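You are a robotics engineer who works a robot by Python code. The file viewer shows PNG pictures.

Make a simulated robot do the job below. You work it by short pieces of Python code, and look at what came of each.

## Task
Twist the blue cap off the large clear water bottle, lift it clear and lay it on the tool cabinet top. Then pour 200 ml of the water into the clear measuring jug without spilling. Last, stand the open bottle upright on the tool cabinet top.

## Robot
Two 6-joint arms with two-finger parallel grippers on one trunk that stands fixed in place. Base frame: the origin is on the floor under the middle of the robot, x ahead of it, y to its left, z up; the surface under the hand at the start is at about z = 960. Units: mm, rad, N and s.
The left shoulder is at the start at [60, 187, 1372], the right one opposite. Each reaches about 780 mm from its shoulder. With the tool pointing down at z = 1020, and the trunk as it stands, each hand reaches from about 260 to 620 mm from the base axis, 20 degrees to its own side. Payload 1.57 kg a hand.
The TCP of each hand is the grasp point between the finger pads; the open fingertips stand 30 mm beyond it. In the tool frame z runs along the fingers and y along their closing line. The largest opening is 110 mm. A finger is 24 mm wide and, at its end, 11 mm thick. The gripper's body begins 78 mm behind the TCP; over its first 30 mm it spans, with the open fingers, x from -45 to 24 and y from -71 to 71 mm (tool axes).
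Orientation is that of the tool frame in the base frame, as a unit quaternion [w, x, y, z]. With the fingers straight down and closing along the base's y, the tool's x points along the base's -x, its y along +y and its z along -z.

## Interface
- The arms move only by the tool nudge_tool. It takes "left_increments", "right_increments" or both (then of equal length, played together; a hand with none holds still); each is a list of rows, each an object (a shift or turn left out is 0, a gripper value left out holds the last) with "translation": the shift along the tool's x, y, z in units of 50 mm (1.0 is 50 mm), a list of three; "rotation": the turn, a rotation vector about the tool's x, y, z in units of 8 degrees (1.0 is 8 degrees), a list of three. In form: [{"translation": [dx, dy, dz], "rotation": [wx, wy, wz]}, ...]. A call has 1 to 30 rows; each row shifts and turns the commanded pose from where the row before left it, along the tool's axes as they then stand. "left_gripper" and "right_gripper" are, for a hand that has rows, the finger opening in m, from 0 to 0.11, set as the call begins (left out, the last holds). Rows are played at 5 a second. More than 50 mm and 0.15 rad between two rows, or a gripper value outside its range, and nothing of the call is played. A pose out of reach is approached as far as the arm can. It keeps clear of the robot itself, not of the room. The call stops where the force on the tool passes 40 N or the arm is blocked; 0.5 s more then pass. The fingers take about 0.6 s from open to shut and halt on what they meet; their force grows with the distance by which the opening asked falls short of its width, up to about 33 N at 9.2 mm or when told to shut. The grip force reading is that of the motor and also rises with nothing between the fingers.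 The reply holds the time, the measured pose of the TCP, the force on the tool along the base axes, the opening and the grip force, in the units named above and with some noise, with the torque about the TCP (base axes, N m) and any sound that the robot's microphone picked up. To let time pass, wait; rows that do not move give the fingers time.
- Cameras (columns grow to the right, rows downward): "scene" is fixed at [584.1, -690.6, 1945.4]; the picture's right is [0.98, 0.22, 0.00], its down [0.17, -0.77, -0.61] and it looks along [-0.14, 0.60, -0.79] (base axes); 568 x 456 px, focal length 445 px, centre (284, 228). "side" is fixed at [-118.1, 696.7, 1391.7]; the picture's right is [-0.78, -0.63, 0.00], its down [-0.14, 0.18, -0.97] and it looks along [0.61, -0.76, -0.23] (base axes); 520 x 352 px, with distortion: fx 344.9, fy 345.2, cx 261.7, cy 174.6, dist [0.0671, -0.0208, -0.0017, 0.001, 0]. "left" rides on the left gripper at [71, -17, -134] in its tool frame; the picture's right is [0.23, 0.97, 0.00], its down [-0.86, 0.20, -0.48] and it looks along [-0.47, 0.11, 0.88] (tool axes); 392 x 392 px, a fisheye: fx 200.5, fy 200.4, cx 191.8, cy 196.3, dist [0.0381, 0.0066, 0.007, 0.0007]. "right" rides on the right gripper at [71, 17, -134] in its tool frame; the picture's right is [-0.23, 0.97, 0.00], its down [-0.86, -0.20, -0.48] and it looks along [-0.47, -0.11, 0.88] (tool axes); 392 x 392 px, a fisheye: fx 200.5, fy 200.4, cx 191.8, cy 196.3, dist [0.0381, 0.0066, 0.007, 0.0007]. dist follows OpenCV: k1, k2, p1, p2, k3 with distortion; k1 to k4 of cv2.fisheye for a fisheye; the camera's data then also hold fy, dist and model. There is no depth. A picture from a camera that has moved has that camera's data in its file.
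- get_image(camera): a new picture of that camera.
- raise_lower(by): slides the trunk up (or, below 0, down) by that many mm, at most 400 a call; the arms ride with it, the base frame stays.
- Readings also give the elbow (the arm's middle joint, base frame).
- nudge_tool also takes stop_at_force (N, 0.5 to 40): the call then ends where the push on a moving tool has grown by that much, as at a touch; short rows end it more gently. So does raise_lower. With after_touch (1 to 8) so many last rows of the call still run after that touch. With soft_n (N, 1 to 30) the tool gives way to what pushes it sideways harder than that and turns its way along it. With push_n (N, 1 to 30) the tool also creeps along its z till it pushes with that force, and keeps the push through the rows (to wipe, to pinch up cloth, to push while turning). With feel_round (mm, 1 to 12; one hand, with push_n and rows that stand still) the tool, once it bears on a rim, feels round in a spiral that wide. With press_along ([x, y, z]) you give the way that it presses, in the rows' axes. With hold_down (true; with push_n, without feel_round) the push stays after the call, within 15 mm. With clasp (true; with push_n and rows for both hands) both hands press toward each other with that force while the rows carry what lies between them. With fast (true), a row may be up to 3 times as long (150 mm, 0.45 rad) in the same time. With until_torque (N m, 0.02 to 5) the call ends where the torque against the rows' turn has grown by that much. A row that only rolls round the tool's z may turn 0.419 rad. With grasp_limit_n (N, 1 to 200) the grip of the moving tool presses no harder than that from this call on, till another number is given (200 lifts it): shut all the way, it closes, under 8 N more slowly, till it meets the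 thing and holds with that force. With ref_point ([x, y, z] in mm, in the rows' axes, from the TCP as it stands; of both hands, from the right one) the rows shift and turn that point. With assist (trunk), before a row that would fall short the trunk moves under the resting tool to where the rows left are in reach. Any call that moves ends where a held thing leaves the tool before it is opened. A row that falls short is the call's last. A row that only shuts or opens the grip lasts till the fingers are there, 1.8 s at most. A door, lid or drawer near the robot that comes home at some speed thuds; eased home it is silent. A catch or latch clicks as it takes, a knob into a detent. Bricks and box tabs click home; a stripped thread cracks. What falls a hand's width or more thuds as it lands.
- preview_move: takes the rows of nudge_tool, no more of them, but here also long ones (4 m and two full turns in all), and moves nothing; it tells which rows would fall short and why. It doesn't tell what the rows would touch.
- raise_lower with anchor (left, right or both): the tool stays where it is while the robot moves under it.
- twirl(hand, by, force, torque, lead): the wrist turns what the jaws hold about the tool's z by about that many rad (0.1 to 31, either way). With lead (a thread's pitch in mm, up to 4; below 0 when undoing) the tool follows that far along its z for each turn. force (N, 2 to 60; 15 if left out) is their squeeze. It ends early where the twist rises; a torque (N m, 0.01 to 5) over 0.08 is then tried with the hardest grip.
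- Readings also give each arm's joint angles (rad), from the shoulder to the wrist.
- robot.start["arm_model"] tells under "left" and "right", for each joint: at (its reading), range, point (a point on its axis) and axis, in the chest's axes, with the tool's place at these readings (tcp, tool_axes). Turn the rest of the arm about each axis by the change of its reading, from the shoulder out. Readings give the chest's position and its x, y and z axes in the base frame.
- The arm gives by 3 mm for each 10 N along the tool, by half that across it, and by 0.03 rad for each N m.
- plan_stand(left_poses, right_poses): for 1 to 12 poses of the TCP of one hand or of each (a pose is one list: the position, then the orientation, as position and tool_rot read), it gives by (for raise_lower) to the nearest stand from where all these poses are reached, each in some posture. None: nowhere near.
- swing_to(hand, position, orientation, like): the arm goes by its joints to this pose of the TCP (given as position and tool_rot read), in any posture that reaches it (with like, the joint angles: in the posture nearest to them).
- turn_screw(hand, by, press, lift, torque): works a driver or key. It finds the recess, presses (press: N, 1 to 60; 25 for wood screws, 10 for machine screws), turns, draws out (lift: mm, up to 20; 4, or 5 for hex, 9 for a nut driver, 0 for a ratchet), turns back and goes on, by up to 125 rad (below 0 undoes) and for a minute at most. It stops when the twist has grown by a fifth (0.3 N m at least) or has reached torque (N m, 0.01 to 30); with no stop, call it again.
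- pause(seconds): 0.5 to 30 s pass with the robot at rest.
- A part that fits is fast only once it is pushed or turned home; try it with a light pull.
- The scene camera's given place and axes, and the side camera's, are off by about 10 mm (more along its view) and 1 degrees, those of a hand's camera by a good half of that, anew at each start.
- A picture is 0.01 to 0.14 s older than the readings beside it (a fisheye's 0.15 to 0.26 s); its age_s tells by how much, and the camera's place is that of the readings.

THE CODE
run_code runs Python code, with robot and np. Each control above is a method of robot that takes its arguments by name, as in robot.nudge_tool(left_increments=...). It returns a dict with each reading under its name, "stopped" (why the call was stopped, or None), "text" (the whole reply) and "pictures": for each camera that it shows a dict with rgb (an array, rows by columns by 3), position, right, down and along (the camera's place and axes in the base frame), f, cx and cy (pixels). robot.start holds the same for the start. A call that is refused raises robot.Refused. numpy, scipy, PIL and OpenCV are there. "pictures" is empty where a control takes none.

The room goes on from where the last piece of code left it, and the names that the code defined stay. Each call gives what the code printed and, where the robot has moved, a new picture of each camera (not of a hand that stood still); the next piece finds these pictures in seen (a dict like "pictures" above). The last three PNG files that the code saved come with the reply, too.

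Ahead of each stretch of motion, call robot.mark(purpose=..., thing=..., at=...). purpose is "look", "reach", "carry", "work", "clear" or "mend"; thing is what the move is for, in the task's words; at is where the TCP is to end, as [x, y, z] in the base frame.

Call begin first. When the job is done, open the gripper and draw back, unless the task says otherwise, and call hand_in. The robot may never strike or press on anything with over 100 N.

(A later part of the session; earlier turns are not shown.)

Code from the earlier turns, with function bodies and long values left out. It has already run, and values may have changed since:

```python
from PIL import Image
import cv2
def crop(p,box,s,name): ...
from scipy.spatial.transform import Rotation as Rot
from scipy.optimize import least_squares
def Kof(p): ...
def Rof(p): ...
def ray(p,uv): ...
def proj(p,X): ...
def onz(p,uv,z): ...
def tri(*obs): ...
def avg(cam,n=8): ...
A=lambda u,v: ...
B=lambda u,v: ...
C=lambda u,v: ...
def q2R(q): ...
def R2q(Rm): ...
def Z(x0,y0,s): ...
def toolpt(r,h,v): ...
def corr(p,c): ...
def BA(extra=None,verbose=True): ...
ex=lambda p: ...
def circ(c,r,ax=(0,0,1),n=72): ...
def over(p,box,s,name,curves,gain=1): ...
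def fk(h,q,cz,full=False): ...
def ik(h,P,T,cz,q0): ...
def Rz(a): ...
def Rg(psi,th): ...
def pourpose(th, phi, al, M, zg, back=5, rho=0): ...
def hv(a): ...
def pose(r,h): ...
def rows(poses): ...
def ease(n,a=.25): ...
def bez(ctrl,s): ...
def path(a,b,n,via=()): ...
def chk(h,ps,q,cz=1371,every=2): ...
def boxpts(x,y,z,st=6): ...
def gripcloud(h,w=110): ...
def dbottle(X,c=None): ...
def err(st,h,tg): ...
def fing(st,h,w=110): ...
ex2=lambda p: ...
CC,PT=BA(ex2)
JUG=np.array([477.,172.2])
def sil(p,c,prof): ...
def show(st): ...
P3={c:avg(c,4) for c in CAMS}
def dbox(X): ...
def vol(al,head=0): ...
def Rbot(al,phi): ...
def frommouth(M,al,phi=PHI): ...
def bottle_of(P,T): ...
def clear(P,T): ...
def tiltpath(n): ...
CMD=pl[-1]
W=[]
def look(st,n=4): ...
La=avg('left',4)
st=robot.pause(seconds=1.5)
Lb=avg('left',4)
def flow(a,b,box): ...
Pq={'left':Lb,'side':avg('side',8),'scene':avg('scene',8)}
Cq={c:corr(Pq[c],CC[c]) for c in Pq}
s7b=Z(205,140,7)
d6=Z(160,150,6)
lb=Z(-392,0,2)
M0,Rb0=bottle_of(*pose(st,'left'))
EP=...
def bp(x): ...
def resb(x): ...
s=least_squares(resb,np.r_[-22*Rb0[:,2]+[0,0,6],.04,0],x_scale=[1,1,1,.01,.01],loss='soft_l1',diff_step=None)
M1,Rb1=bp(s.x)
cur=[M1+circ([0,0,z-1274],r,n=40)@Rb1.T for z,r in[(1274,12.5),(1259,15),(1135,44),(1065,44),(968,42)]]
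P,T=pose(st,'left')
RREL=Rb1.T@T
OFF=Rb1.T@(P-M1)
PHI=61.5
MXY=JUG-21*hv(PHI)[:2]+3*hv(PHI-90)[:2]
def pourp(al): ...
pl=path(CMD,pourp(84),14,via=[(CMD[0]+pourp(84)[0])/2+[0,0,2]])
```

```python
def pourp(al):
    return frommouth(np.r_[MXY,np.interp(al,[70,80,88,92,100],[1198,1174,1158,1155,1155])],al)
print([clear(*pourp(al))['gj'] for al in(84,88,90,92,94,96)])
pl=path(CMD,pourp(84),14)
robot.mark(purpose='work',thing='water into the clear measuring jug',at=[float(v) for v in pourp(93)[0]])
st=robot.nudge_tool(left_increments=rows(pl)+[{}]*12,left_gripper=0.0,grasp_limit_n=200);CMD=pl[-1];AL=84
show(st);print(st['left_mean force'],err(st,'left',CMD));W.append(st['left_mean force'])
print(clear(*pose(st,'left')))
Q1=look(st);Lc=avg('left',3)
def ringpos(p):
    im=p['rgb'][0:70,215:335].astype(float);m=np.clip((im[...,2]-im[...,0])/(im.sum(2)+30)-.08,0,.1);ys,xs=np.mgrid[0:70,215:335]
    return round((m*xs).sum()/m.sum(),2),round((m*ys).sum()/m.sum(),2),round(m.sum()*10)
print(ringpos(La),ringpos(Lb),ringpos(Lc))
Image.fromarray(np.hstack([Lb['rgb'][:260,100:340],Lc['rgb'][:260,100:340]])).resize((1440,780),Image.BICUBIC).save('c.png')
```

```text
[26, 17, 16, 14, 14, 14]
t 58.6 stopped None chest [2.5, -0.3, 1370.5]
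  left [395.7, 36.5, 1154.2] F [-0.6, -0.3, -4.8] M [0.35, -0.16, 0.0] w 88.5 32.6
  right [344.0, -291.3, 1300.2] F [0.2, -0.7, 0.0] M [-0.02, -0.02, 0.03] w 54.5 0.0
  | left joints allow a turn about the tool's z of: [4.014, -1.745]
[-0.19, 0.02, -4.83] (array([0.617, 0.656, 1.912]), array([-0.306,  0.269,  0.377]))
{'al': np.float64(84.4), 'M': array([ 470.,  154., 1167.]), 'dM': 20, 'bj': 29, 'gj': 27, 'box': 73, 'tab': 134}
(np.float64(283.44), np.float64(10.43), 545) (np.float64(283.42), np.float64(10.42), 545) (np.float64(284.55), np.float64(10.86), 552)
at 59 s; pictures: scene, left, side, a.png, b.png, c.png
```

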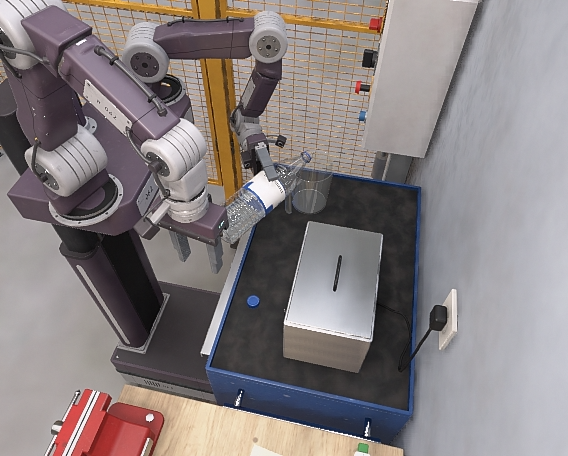

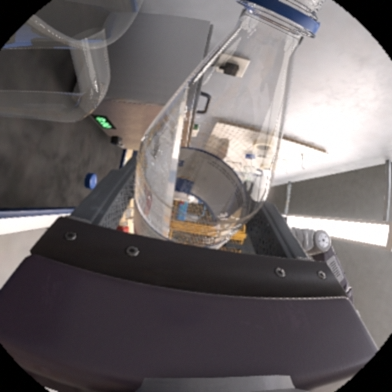

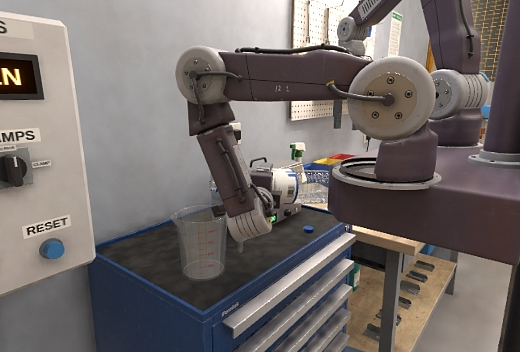

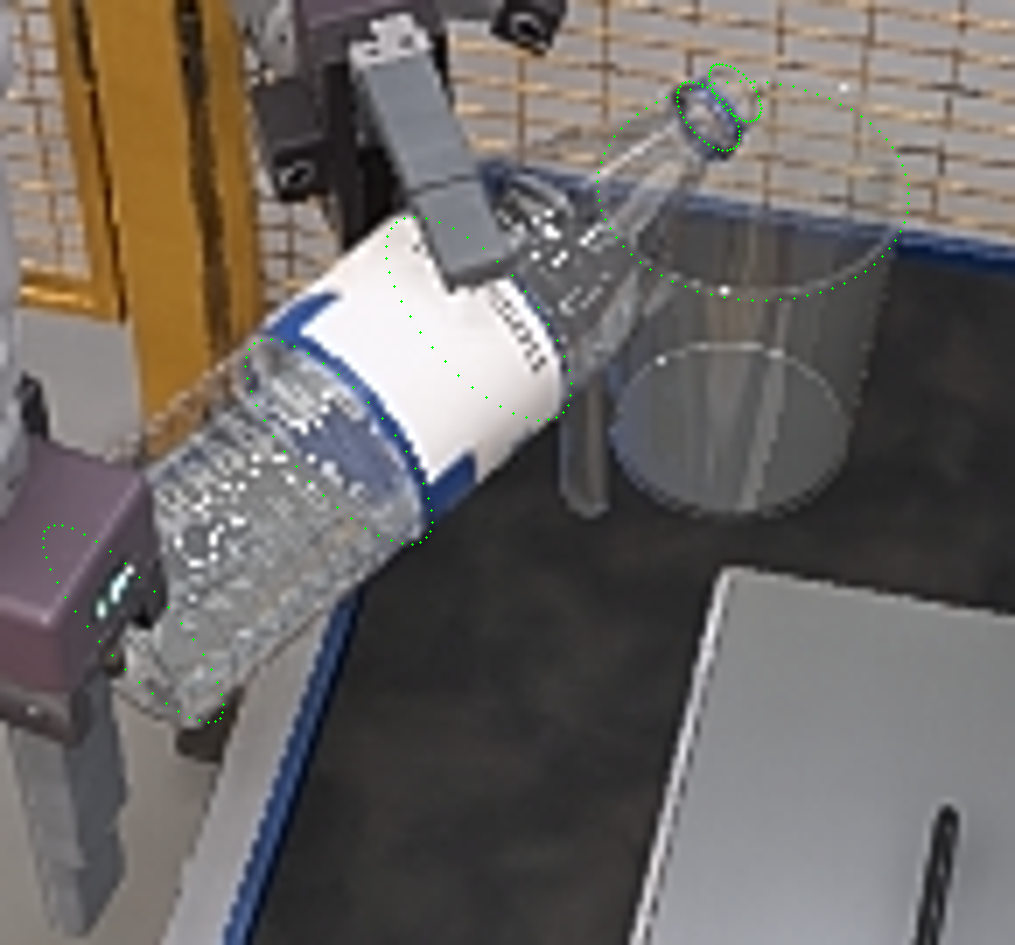

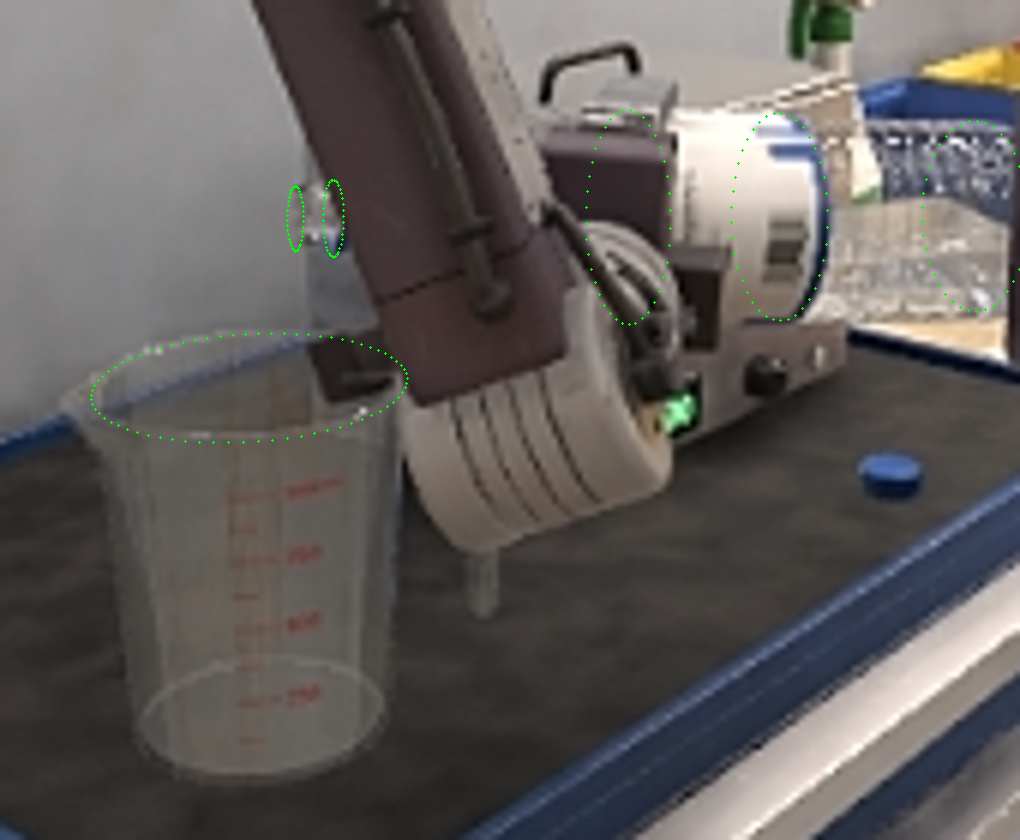

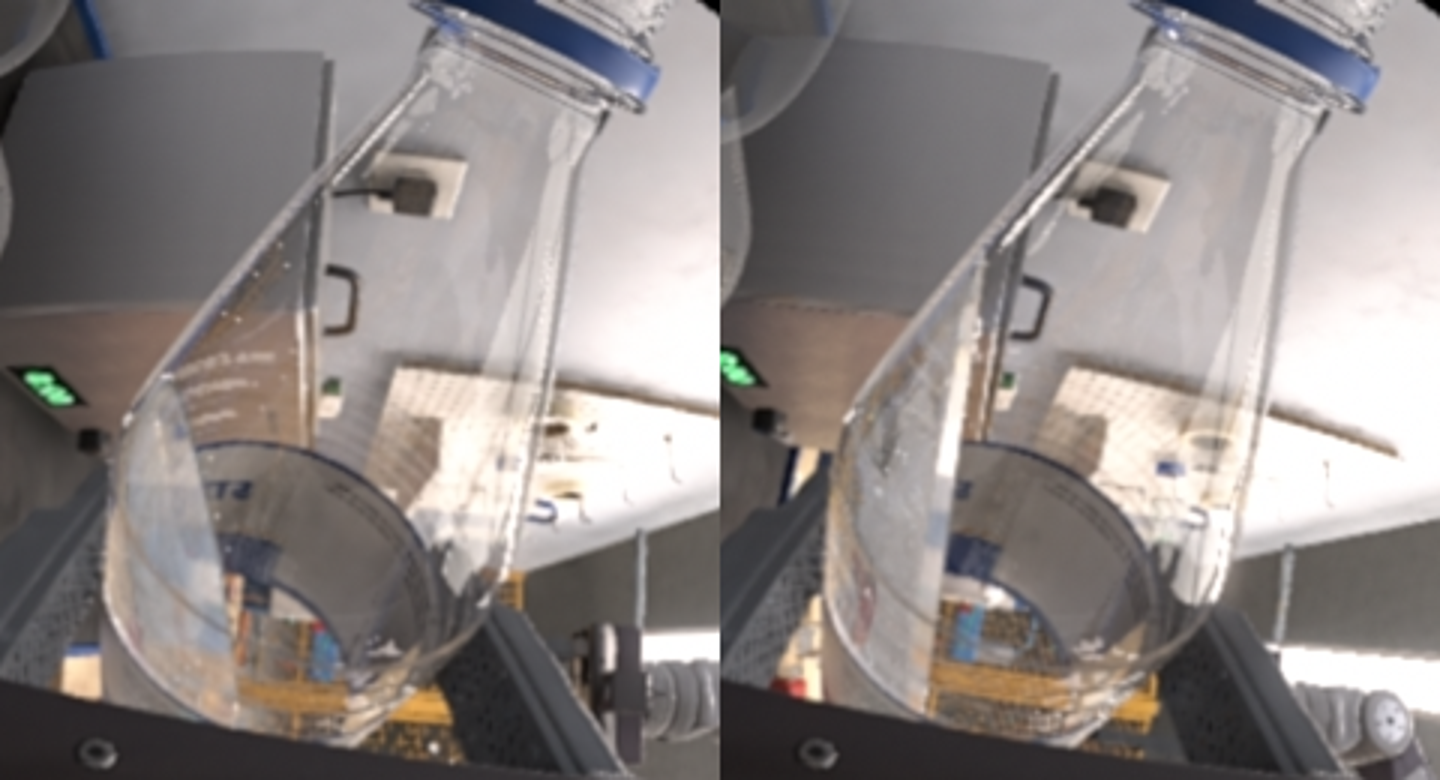

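```python
W0=-np.mean([w[2] for w in W]);print('W0',W0)
QE=avg('side',12);QEs=avg('scene',8)
LOG=[]
def rec(st):
    c=clear(*pose(st,'left'));w=st.get('left_mean force');ml=None if w is None else round((W0+w[2])/9.81*1000)
    LOG.append((st['time'],AL,c['al'],ml));print('t',st['time'],'cmd',AL,'al',c['al'],'ml',ml,'M',st['left_ft_torque'],'w',st['left_grip_width'],st['stopped'],[l for l in st['text'].split('\n') if 'sound' in l or 'heard' in l]);return ml
def tilt(to,n,hold=0):
    global AL,CMD,st
    pl=[pourp(AL+(to-AL)*s) for s in ease(n)]
    st=robot.nudge_tool(left_increments=rows(pl)+[{}]*hold);AL=to;CMD=pl[-1];return rec(st)
def wait(s):
    global st
    st=robot.pause(seconds=s);return rec(st)
def view(n=2):
    Pq={c:avg(c,n) for c in['side','scene','left']}
    over(Pq['side'],(165,170,240,290),9,'a.png',[],1.4);over(Pq['scene'],(275,140,345,225),11,'b.png',[],1.2);over(Pq['left'],(0,0,340,260),3,'c.png',[]);print('ring',ringpos(Pq['left']));return Pq
tilt(87.5,12,8)
if LOG[-1][3]<60: tilt(89.7,14,10)
V=view()
```

```text
W0 4.872
t 62.7 cmd 87.5 al 87.6 ml 6 M [0.3, -0.11, 0.02] w 88.5 None []
t 67.6 cmd 89.7 al 89.8 ml 1 M [0.24, -0.12, -0.02] w 88.5 None []
ring (np.float64(284.51), np.float64(10.83), 555)
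at 68 s; pictures: scene, left, side, a.png, b.png, c.png
```

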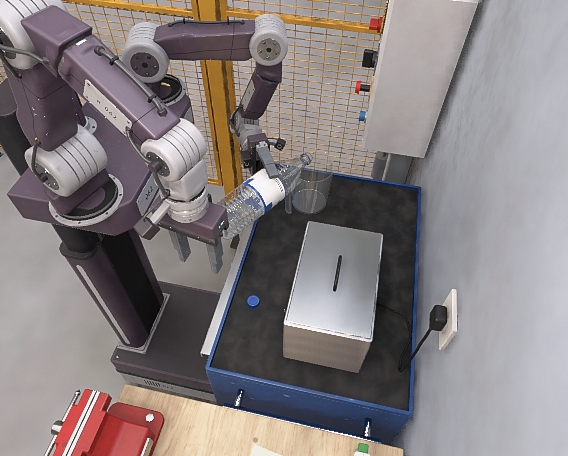

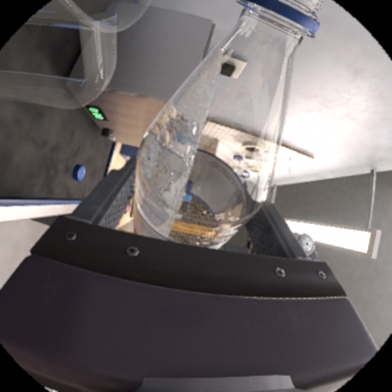

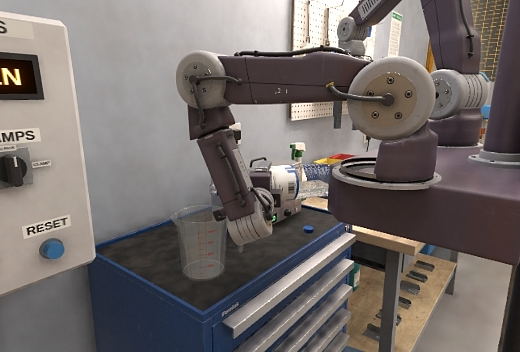

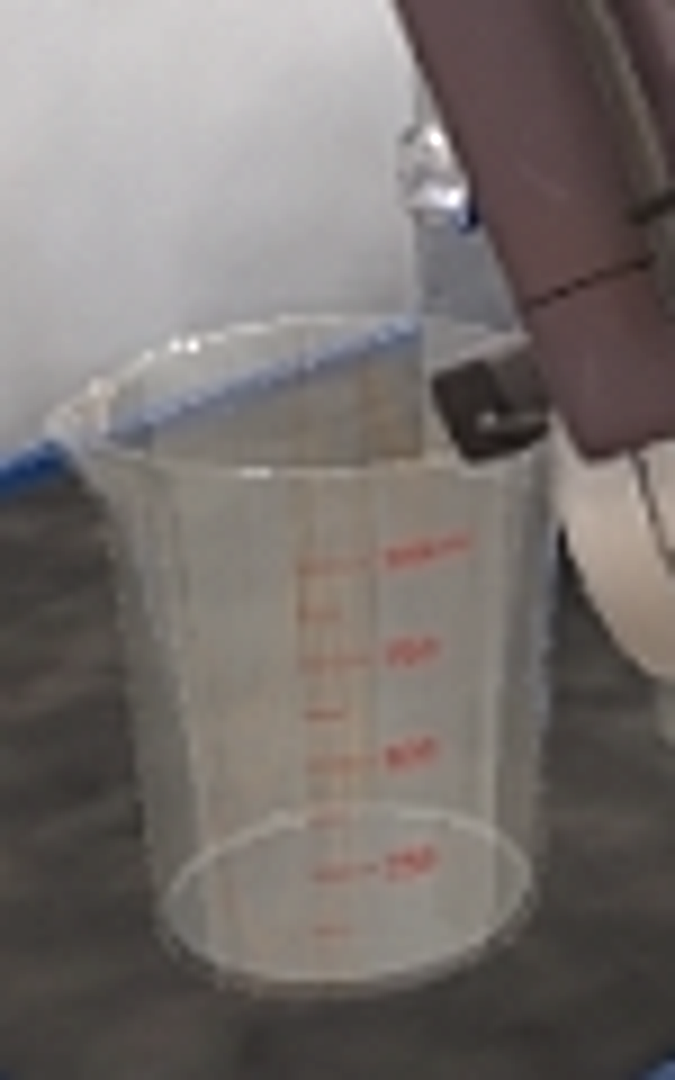

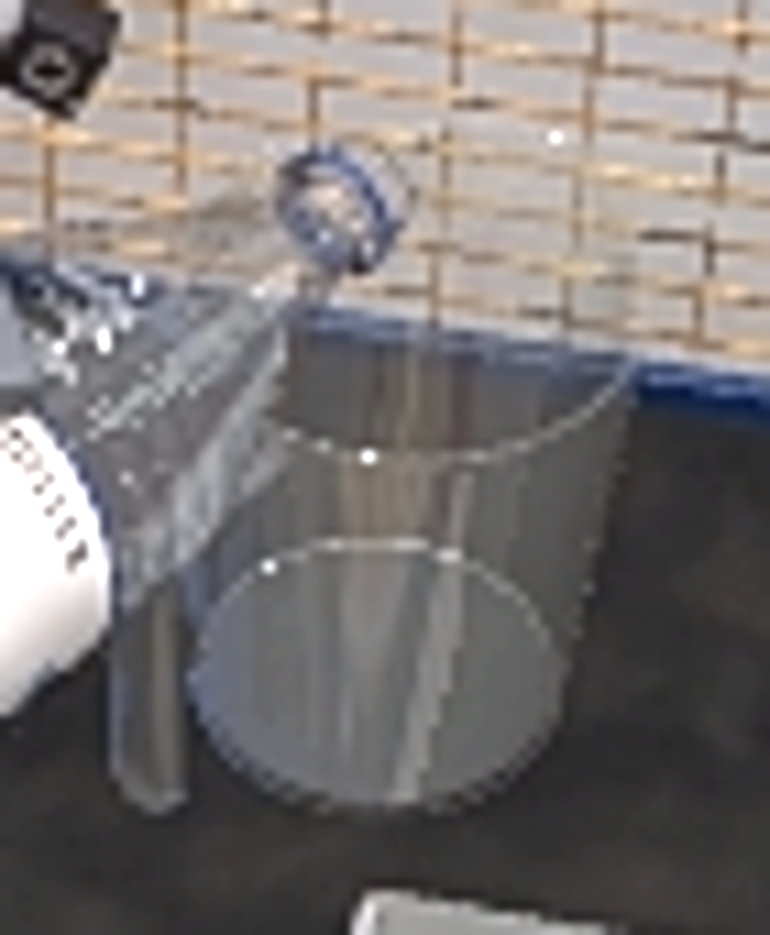

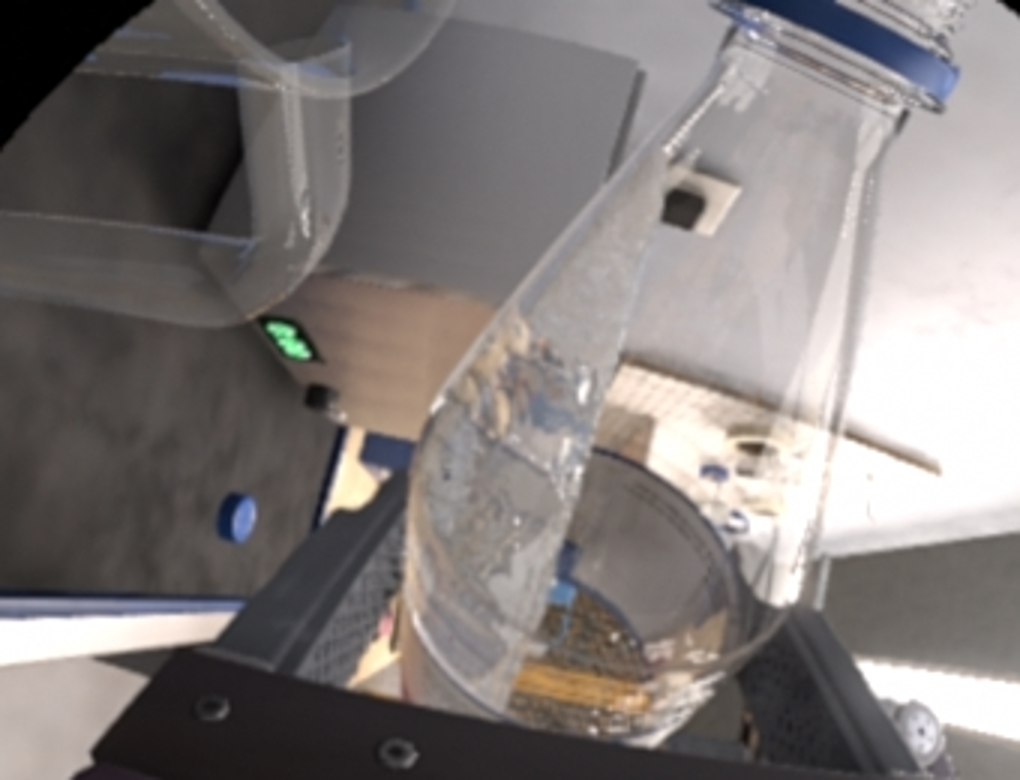

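```python
W0=(4.872*5+4.813*.8+4.862)/6.8;print(W0)
tilt(92.4,16,10)
V=view(1)
```

```text
4.863588235294118
t 72.9 cmd 92.4 al 92.7 ml -4 M [0.17, -0.09, 0.02] w 88.5 None []
ring (np.float64(285.35), np.float64(11.2), 555)
at 74 s; pictures: scene, left, side, a.png, b.png, c.png
```

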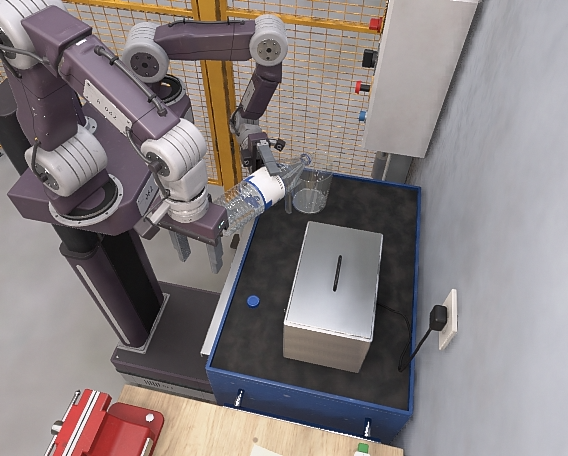

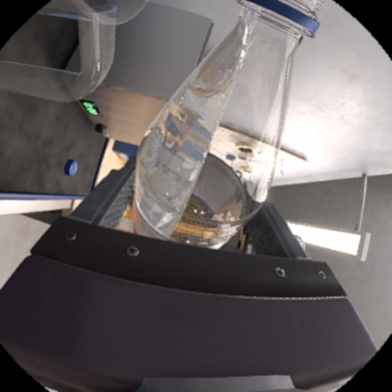

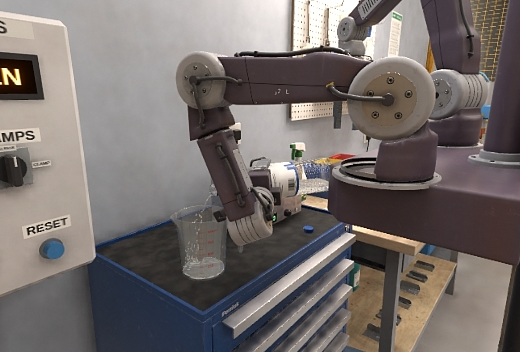

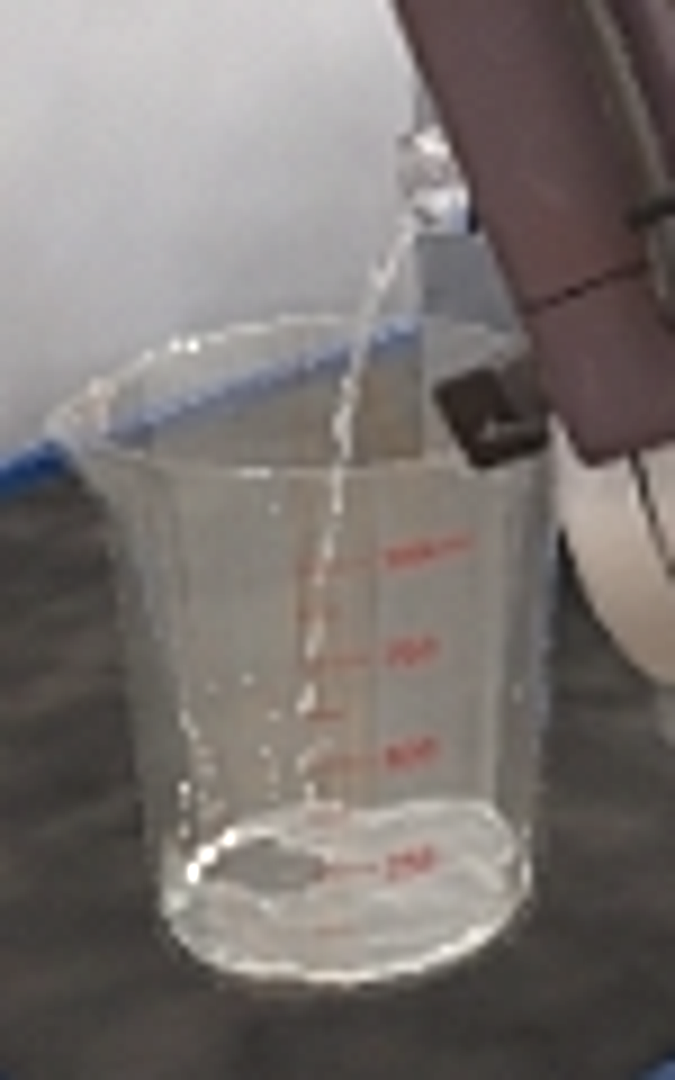

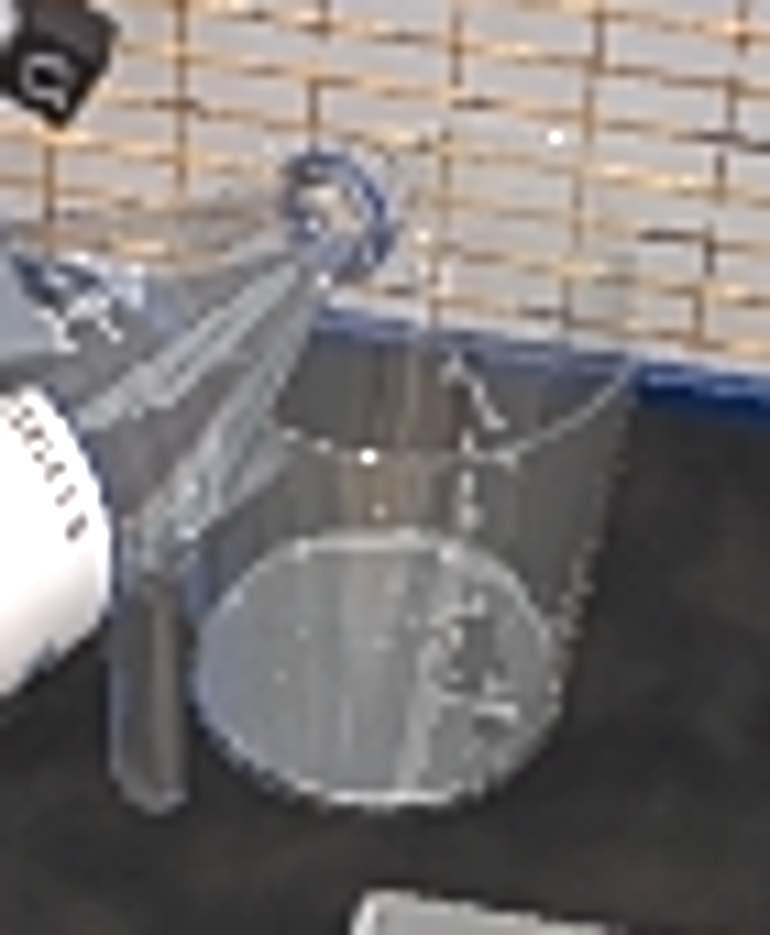

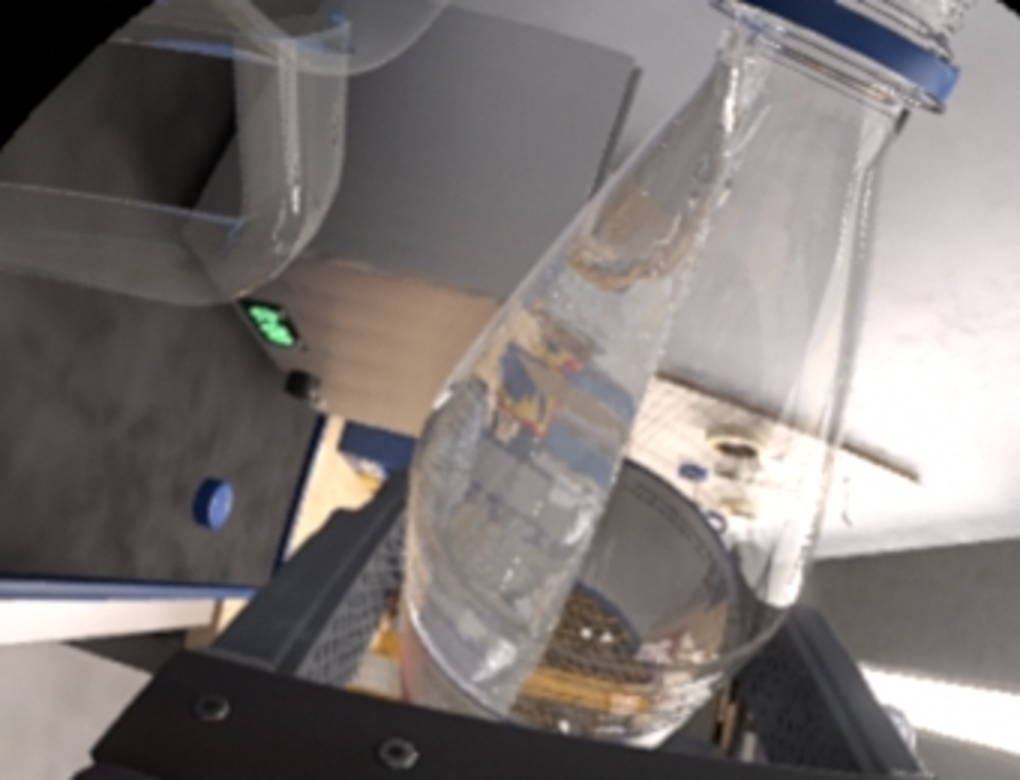

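```python
SH=[]
tilt(93.7,16,8);SH.append((st['time'],st['pictures']['side']))
for i in range(3):
    if LOG[-1][3]>115:break
    wait(1.5);SH.append((st['time'],avg('side',1)))
def strip(ims,name,s=10):
    Image.fromarray(np.hstack([over(p,(176,240,230,285),s,'tmp.jpg',[],1.4) for p in ims])).save(name)
strip([p for t,p in SH[-3:]],'a.png')
```

```text
t 82.0 cmd 93.7 al 93.7 ml 55 M [0.16, -0.02, 0.03] w 88.5 None []
Traceback (most recent call last):
  File "code31", line 3, in <module>
    tilt(93.7,16,8);SH.append((st['time'],st['pictures']['side']))
                                          ~~~~~~~~~~~~~~^^^^^^^^
KeyError: 'side'
at 82 s; pictures: scene, left, side
```

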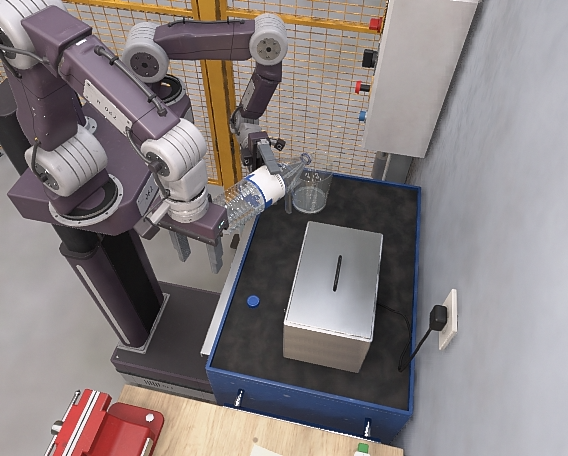

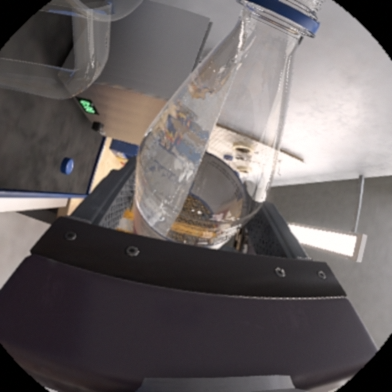

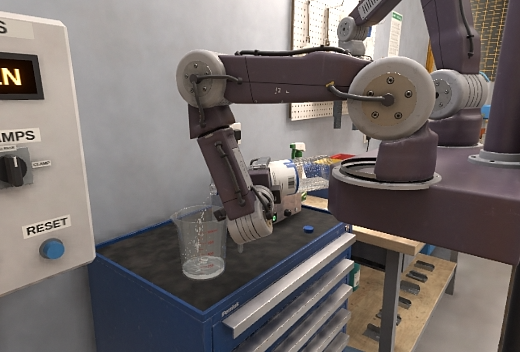

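```python
SH=[(82.4,seen['side'])]
for i in range(2):
    wait(1.5);SH.append((st['time'],avg('side',1)))
    if LOG[-1][3]>130:break
def strip(ims,name,s=10):
    Image.fromarray(np.hstack([over(p,(176,240,230,285),s,'tmp.jpg',[],1.4) for p in ims])).save(name)
strip([p for t,p in SH[-3:]],'a.png')
```

```text
t 86.8 cmd 93.7 al 93.7 ml 97 M [0.14, -0.05, -0.01] w 88.4 None []
t 88.9 cmd 93.7 al 93.7 ml 116 M [0.16, -0.07, -0.02] w 88.4 None []
at 89 s; pictures: scene, side, a.png
```

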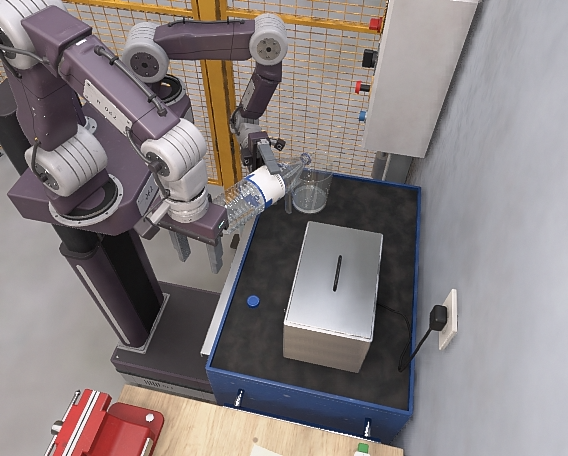

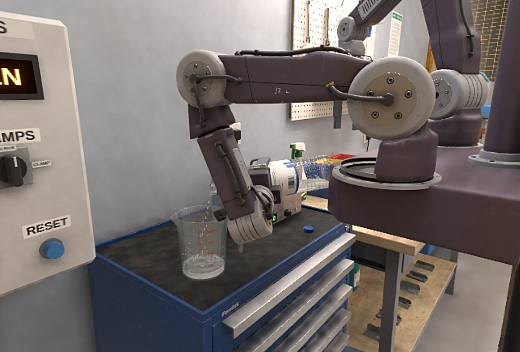

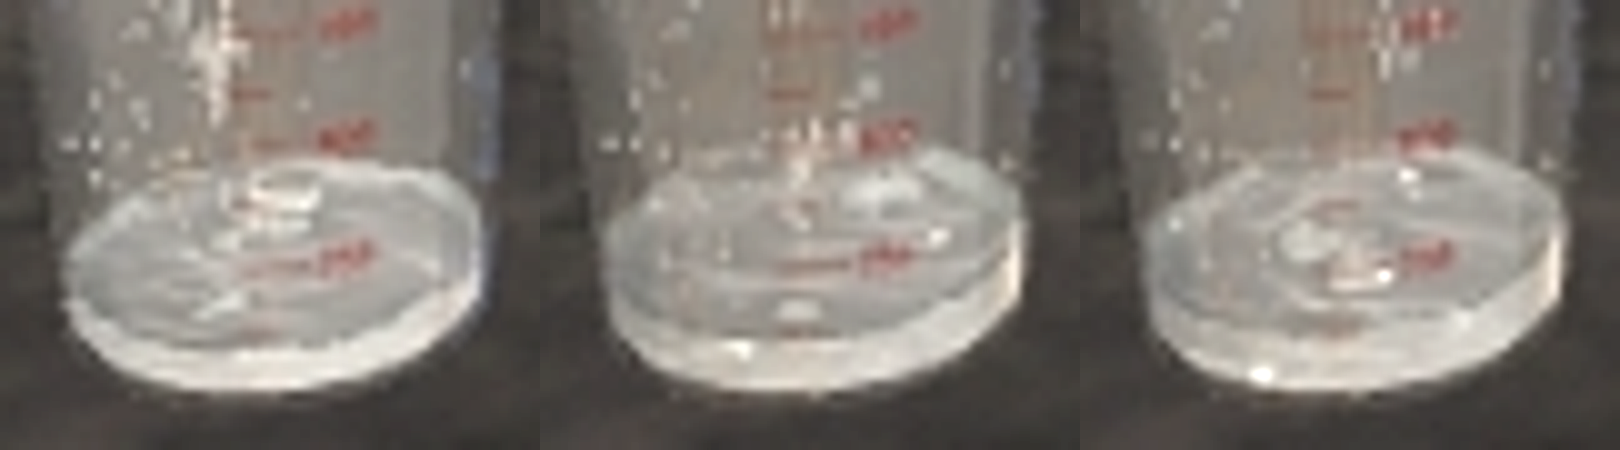

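```python
tilt(94.5,8,8);SH.append((st['time'],avg('side',1)))
wait(1.0);SH.append((st['time'],avg('side',1)))
strip([p for t,p in SH[-3:]],'a.png')
```

```text
t 95.6 cmd 94.5 al 94.4 ml 144 M [0.13, -0.05, -0.01] w 88.4 None []
t 97.2 cmd 94.5 al 94.4 ml 161 M [0.13, -0.06, -0.02] w 88.4 None []
at 98 s; pictures: scene, side, a.png
```

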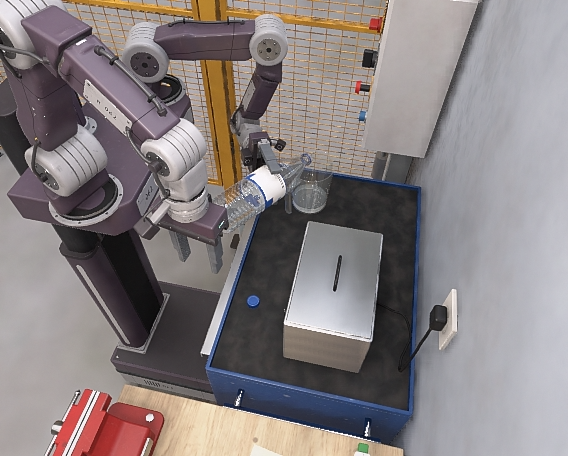

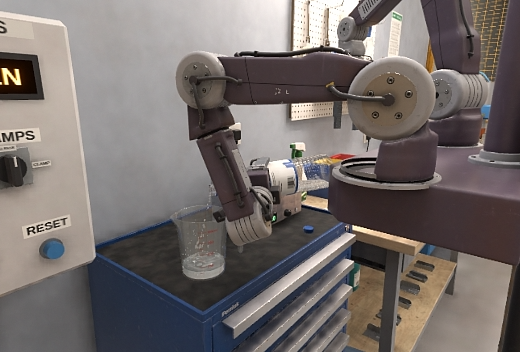

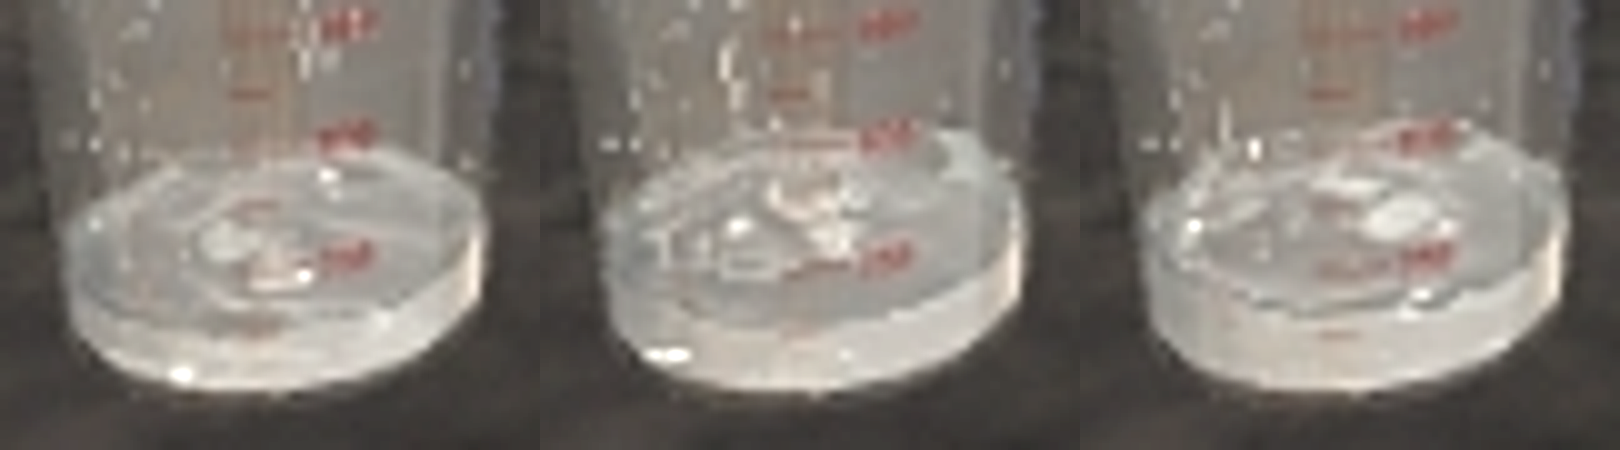

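```python
tilt(94.8,4,6);SH.append((st['time'],avg('side',1)));SH.append((st['time'],avg('side',1)))
strip([p for t,p in SH[-3:]],'a.png')
```

```text
t 103.0 cmd 94.8 al 95.1 ml 144 M [0.12, -0.02, 0.04] w 88.4 None []
at 104 s; pictures: scene, side, a.png
```

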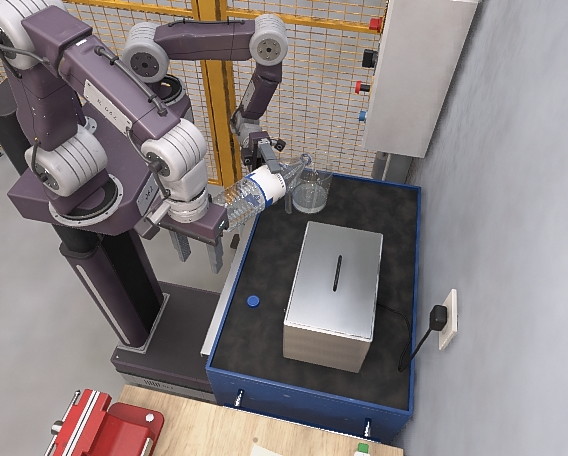

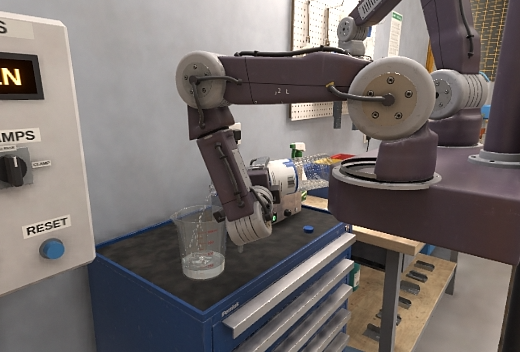

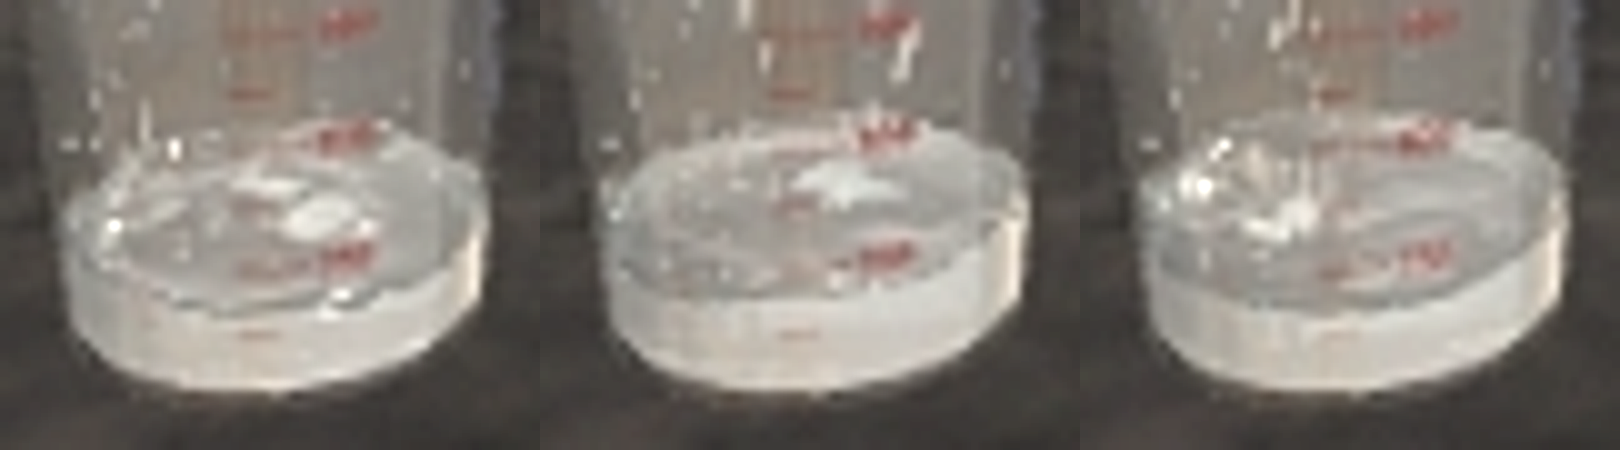

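```python
tilt(88,7,5)
m=[wait(4) for i in range(2)]
QF=avg('side',10);QFs=avg('scene',6)
strip([QE,QF],'a.png',15)
g=QF['rgb'].astype(float);e=QE['rgb'].astype(float)
for v in range(252,283):print(v,round(g[v,199:205,2].mean()),round((g[v,200:204,0]-g[v,200:204,1]).mean(),1),round((e[v,200:204,0]-e[v,200:204,1]).mean(),1))
```

```text
t 109.5 cmd 88 al 88.3 ml 158 M [0.21, -0.06, 0.03] w 88.0 None []
t 113.8 cmd 88 al 88.3 ml 185 M [0.17, -0.08, -0.01] w 88.0 None []
t 117.8 cmd 88 al 88.3 ml 184 M [0.17, -0.08, -0.03] w 88.0 None []
252 108 6.0 8.8
253 107 8.0 12.2
254 100 10.5 16.0
255 108 10.0 15.5
256 111 6.5 11.8
257 109 4.2 9.2
258 110 4.8 8.0
259 110 7.5 10.8
260 100 9.5 12.8
261 106 9.0 11.8
262 110 6.0 8.5
263 110 4.5 6.5
264 110 4.8 6.5
265 110 6.8 9.8
266 104 10.0 14.0
267 98 10.5 14.8
268 105 7.5 10.0
269 122 4.8 7.0
270 145 3.8 6.5
271 143 4.0 8.0
272 142 6.5 11.2
273 128 8.2 12.5
274 141 7.5 10.2
275 129 6.5 7.5
276 130 6.5 6.2
277 131 6.2 6.2
278 139 6.8 6.0
279 67 6.8 6.2
280 52 5.0 4.5
281 42 3.8 4.0
282 41 2.8 2.5
at 118 s; pictures: scene, left, side, a.png
```

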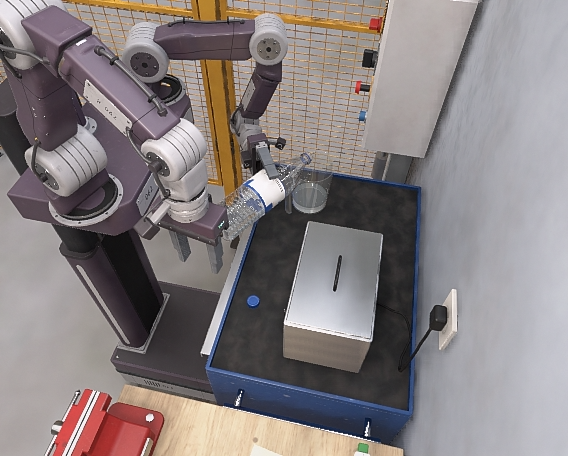

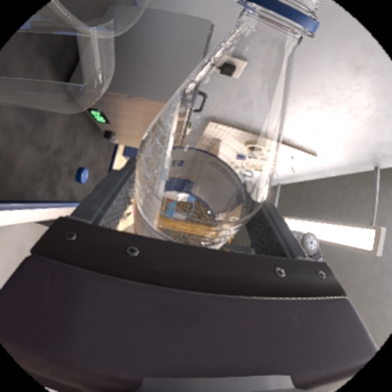

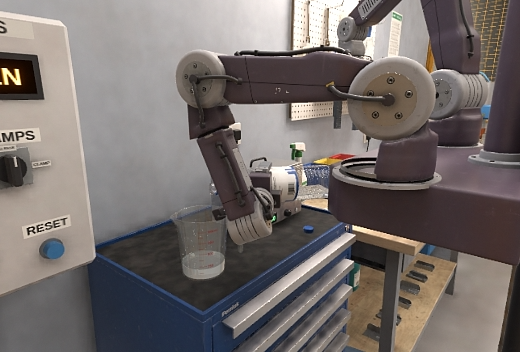

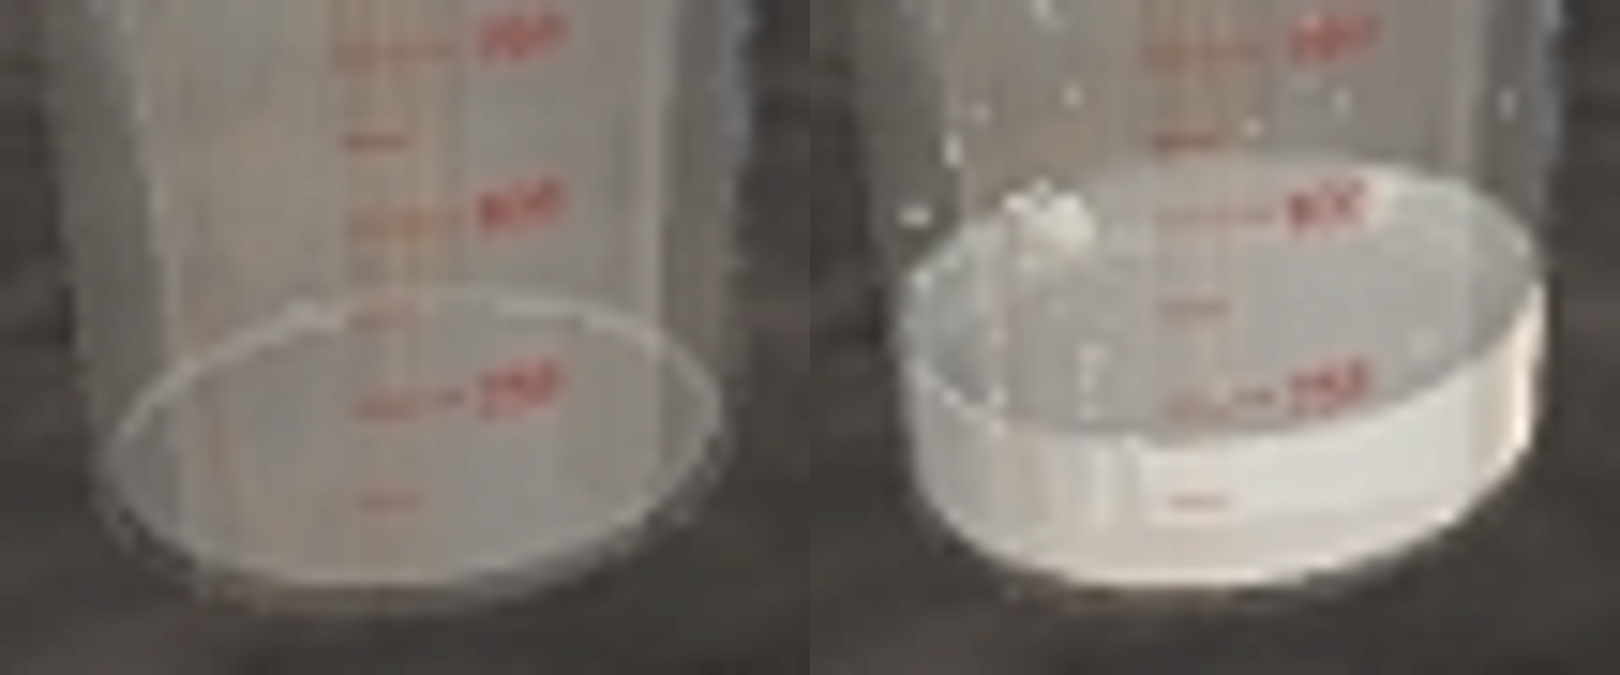

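```python
pS=corr(QF,CC['side']);f15=Z(176-54,240,15)
top=[(903,325),(950,395),(1040,432),(1130,442),(1200,443),(1300,432),(1400,400),(1480,355),(1542,275),(1500,200),(1400,162),(1280,156),(1150,170),(950,250)]
bot=[(920,480),(960,540),(1040,575),(1130,587),(1200,587),(1300,575),(1400,545),(1480,497),(1530,430)]
def rj(x):
    o=[]
    for pts,z,r in((top,x[2],x[3]),(bot,963,x[4])):
        for p in pts:o.append(np.linalg.norm(onz(pS,f15(*p),z)[:2]-x[:2])-r)
    return o
s=least_squares(rj,[477,172,988,50,48]);x=s.x;print(x,np.round(s.fun,1));print('vol',np.pi*(x[2]-963)*(x[3]**2+x[3]*x[4]+x[4]**2)/3000)
# scale marks -> heights
k=(x[3]-x[4])/(x[2]-963);print('taper',k)
for ml,v,u in[(125,272.75,201.7),(250,266.55,201.5),(375,260.2,201.3),(500,254.4,201),(625,249.0,200.7),(750,243.2,200.5),(1000,232.6,200)]:
    z=least_squares(lambda z:np.linalg.norm(onz(pS,(u,v),z[0])[:2]-x[:2])-(x[4]+2+.08*(z[0]-963)),[963+ml/8.5]).x[0]-963
    r2=x[4]+.08*z;print(ml,round(z,1),round(np.pi*z*(r2*r2+r2*x[4]+x[4]**2)/3000))
V=view(2)
```

```text
[478.363 170.585 986.805  48.927  49.011] [ 1.2  0.7  0.4 -0.7 -0.6 -0.3 -0.9 -0.7  1.7  2.4  1.4 -1.6 -2.6 -0.2 -0.1  1.   0.9  0.  -0.3 -0.3 -0.3 -0.6 -0.3]
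vol 179.33878197418557
taper -0.003531010693381864
125 16.8 130
250 32.9 262
375 49.2 402
500 63.9 534
625 77.4 661
750 91.8 802
1000 117.7 1070
ring (np.float64(284.99), np.float64(11.01), 552)
at 118 s; pictures: a.png, b.png, c.png
```

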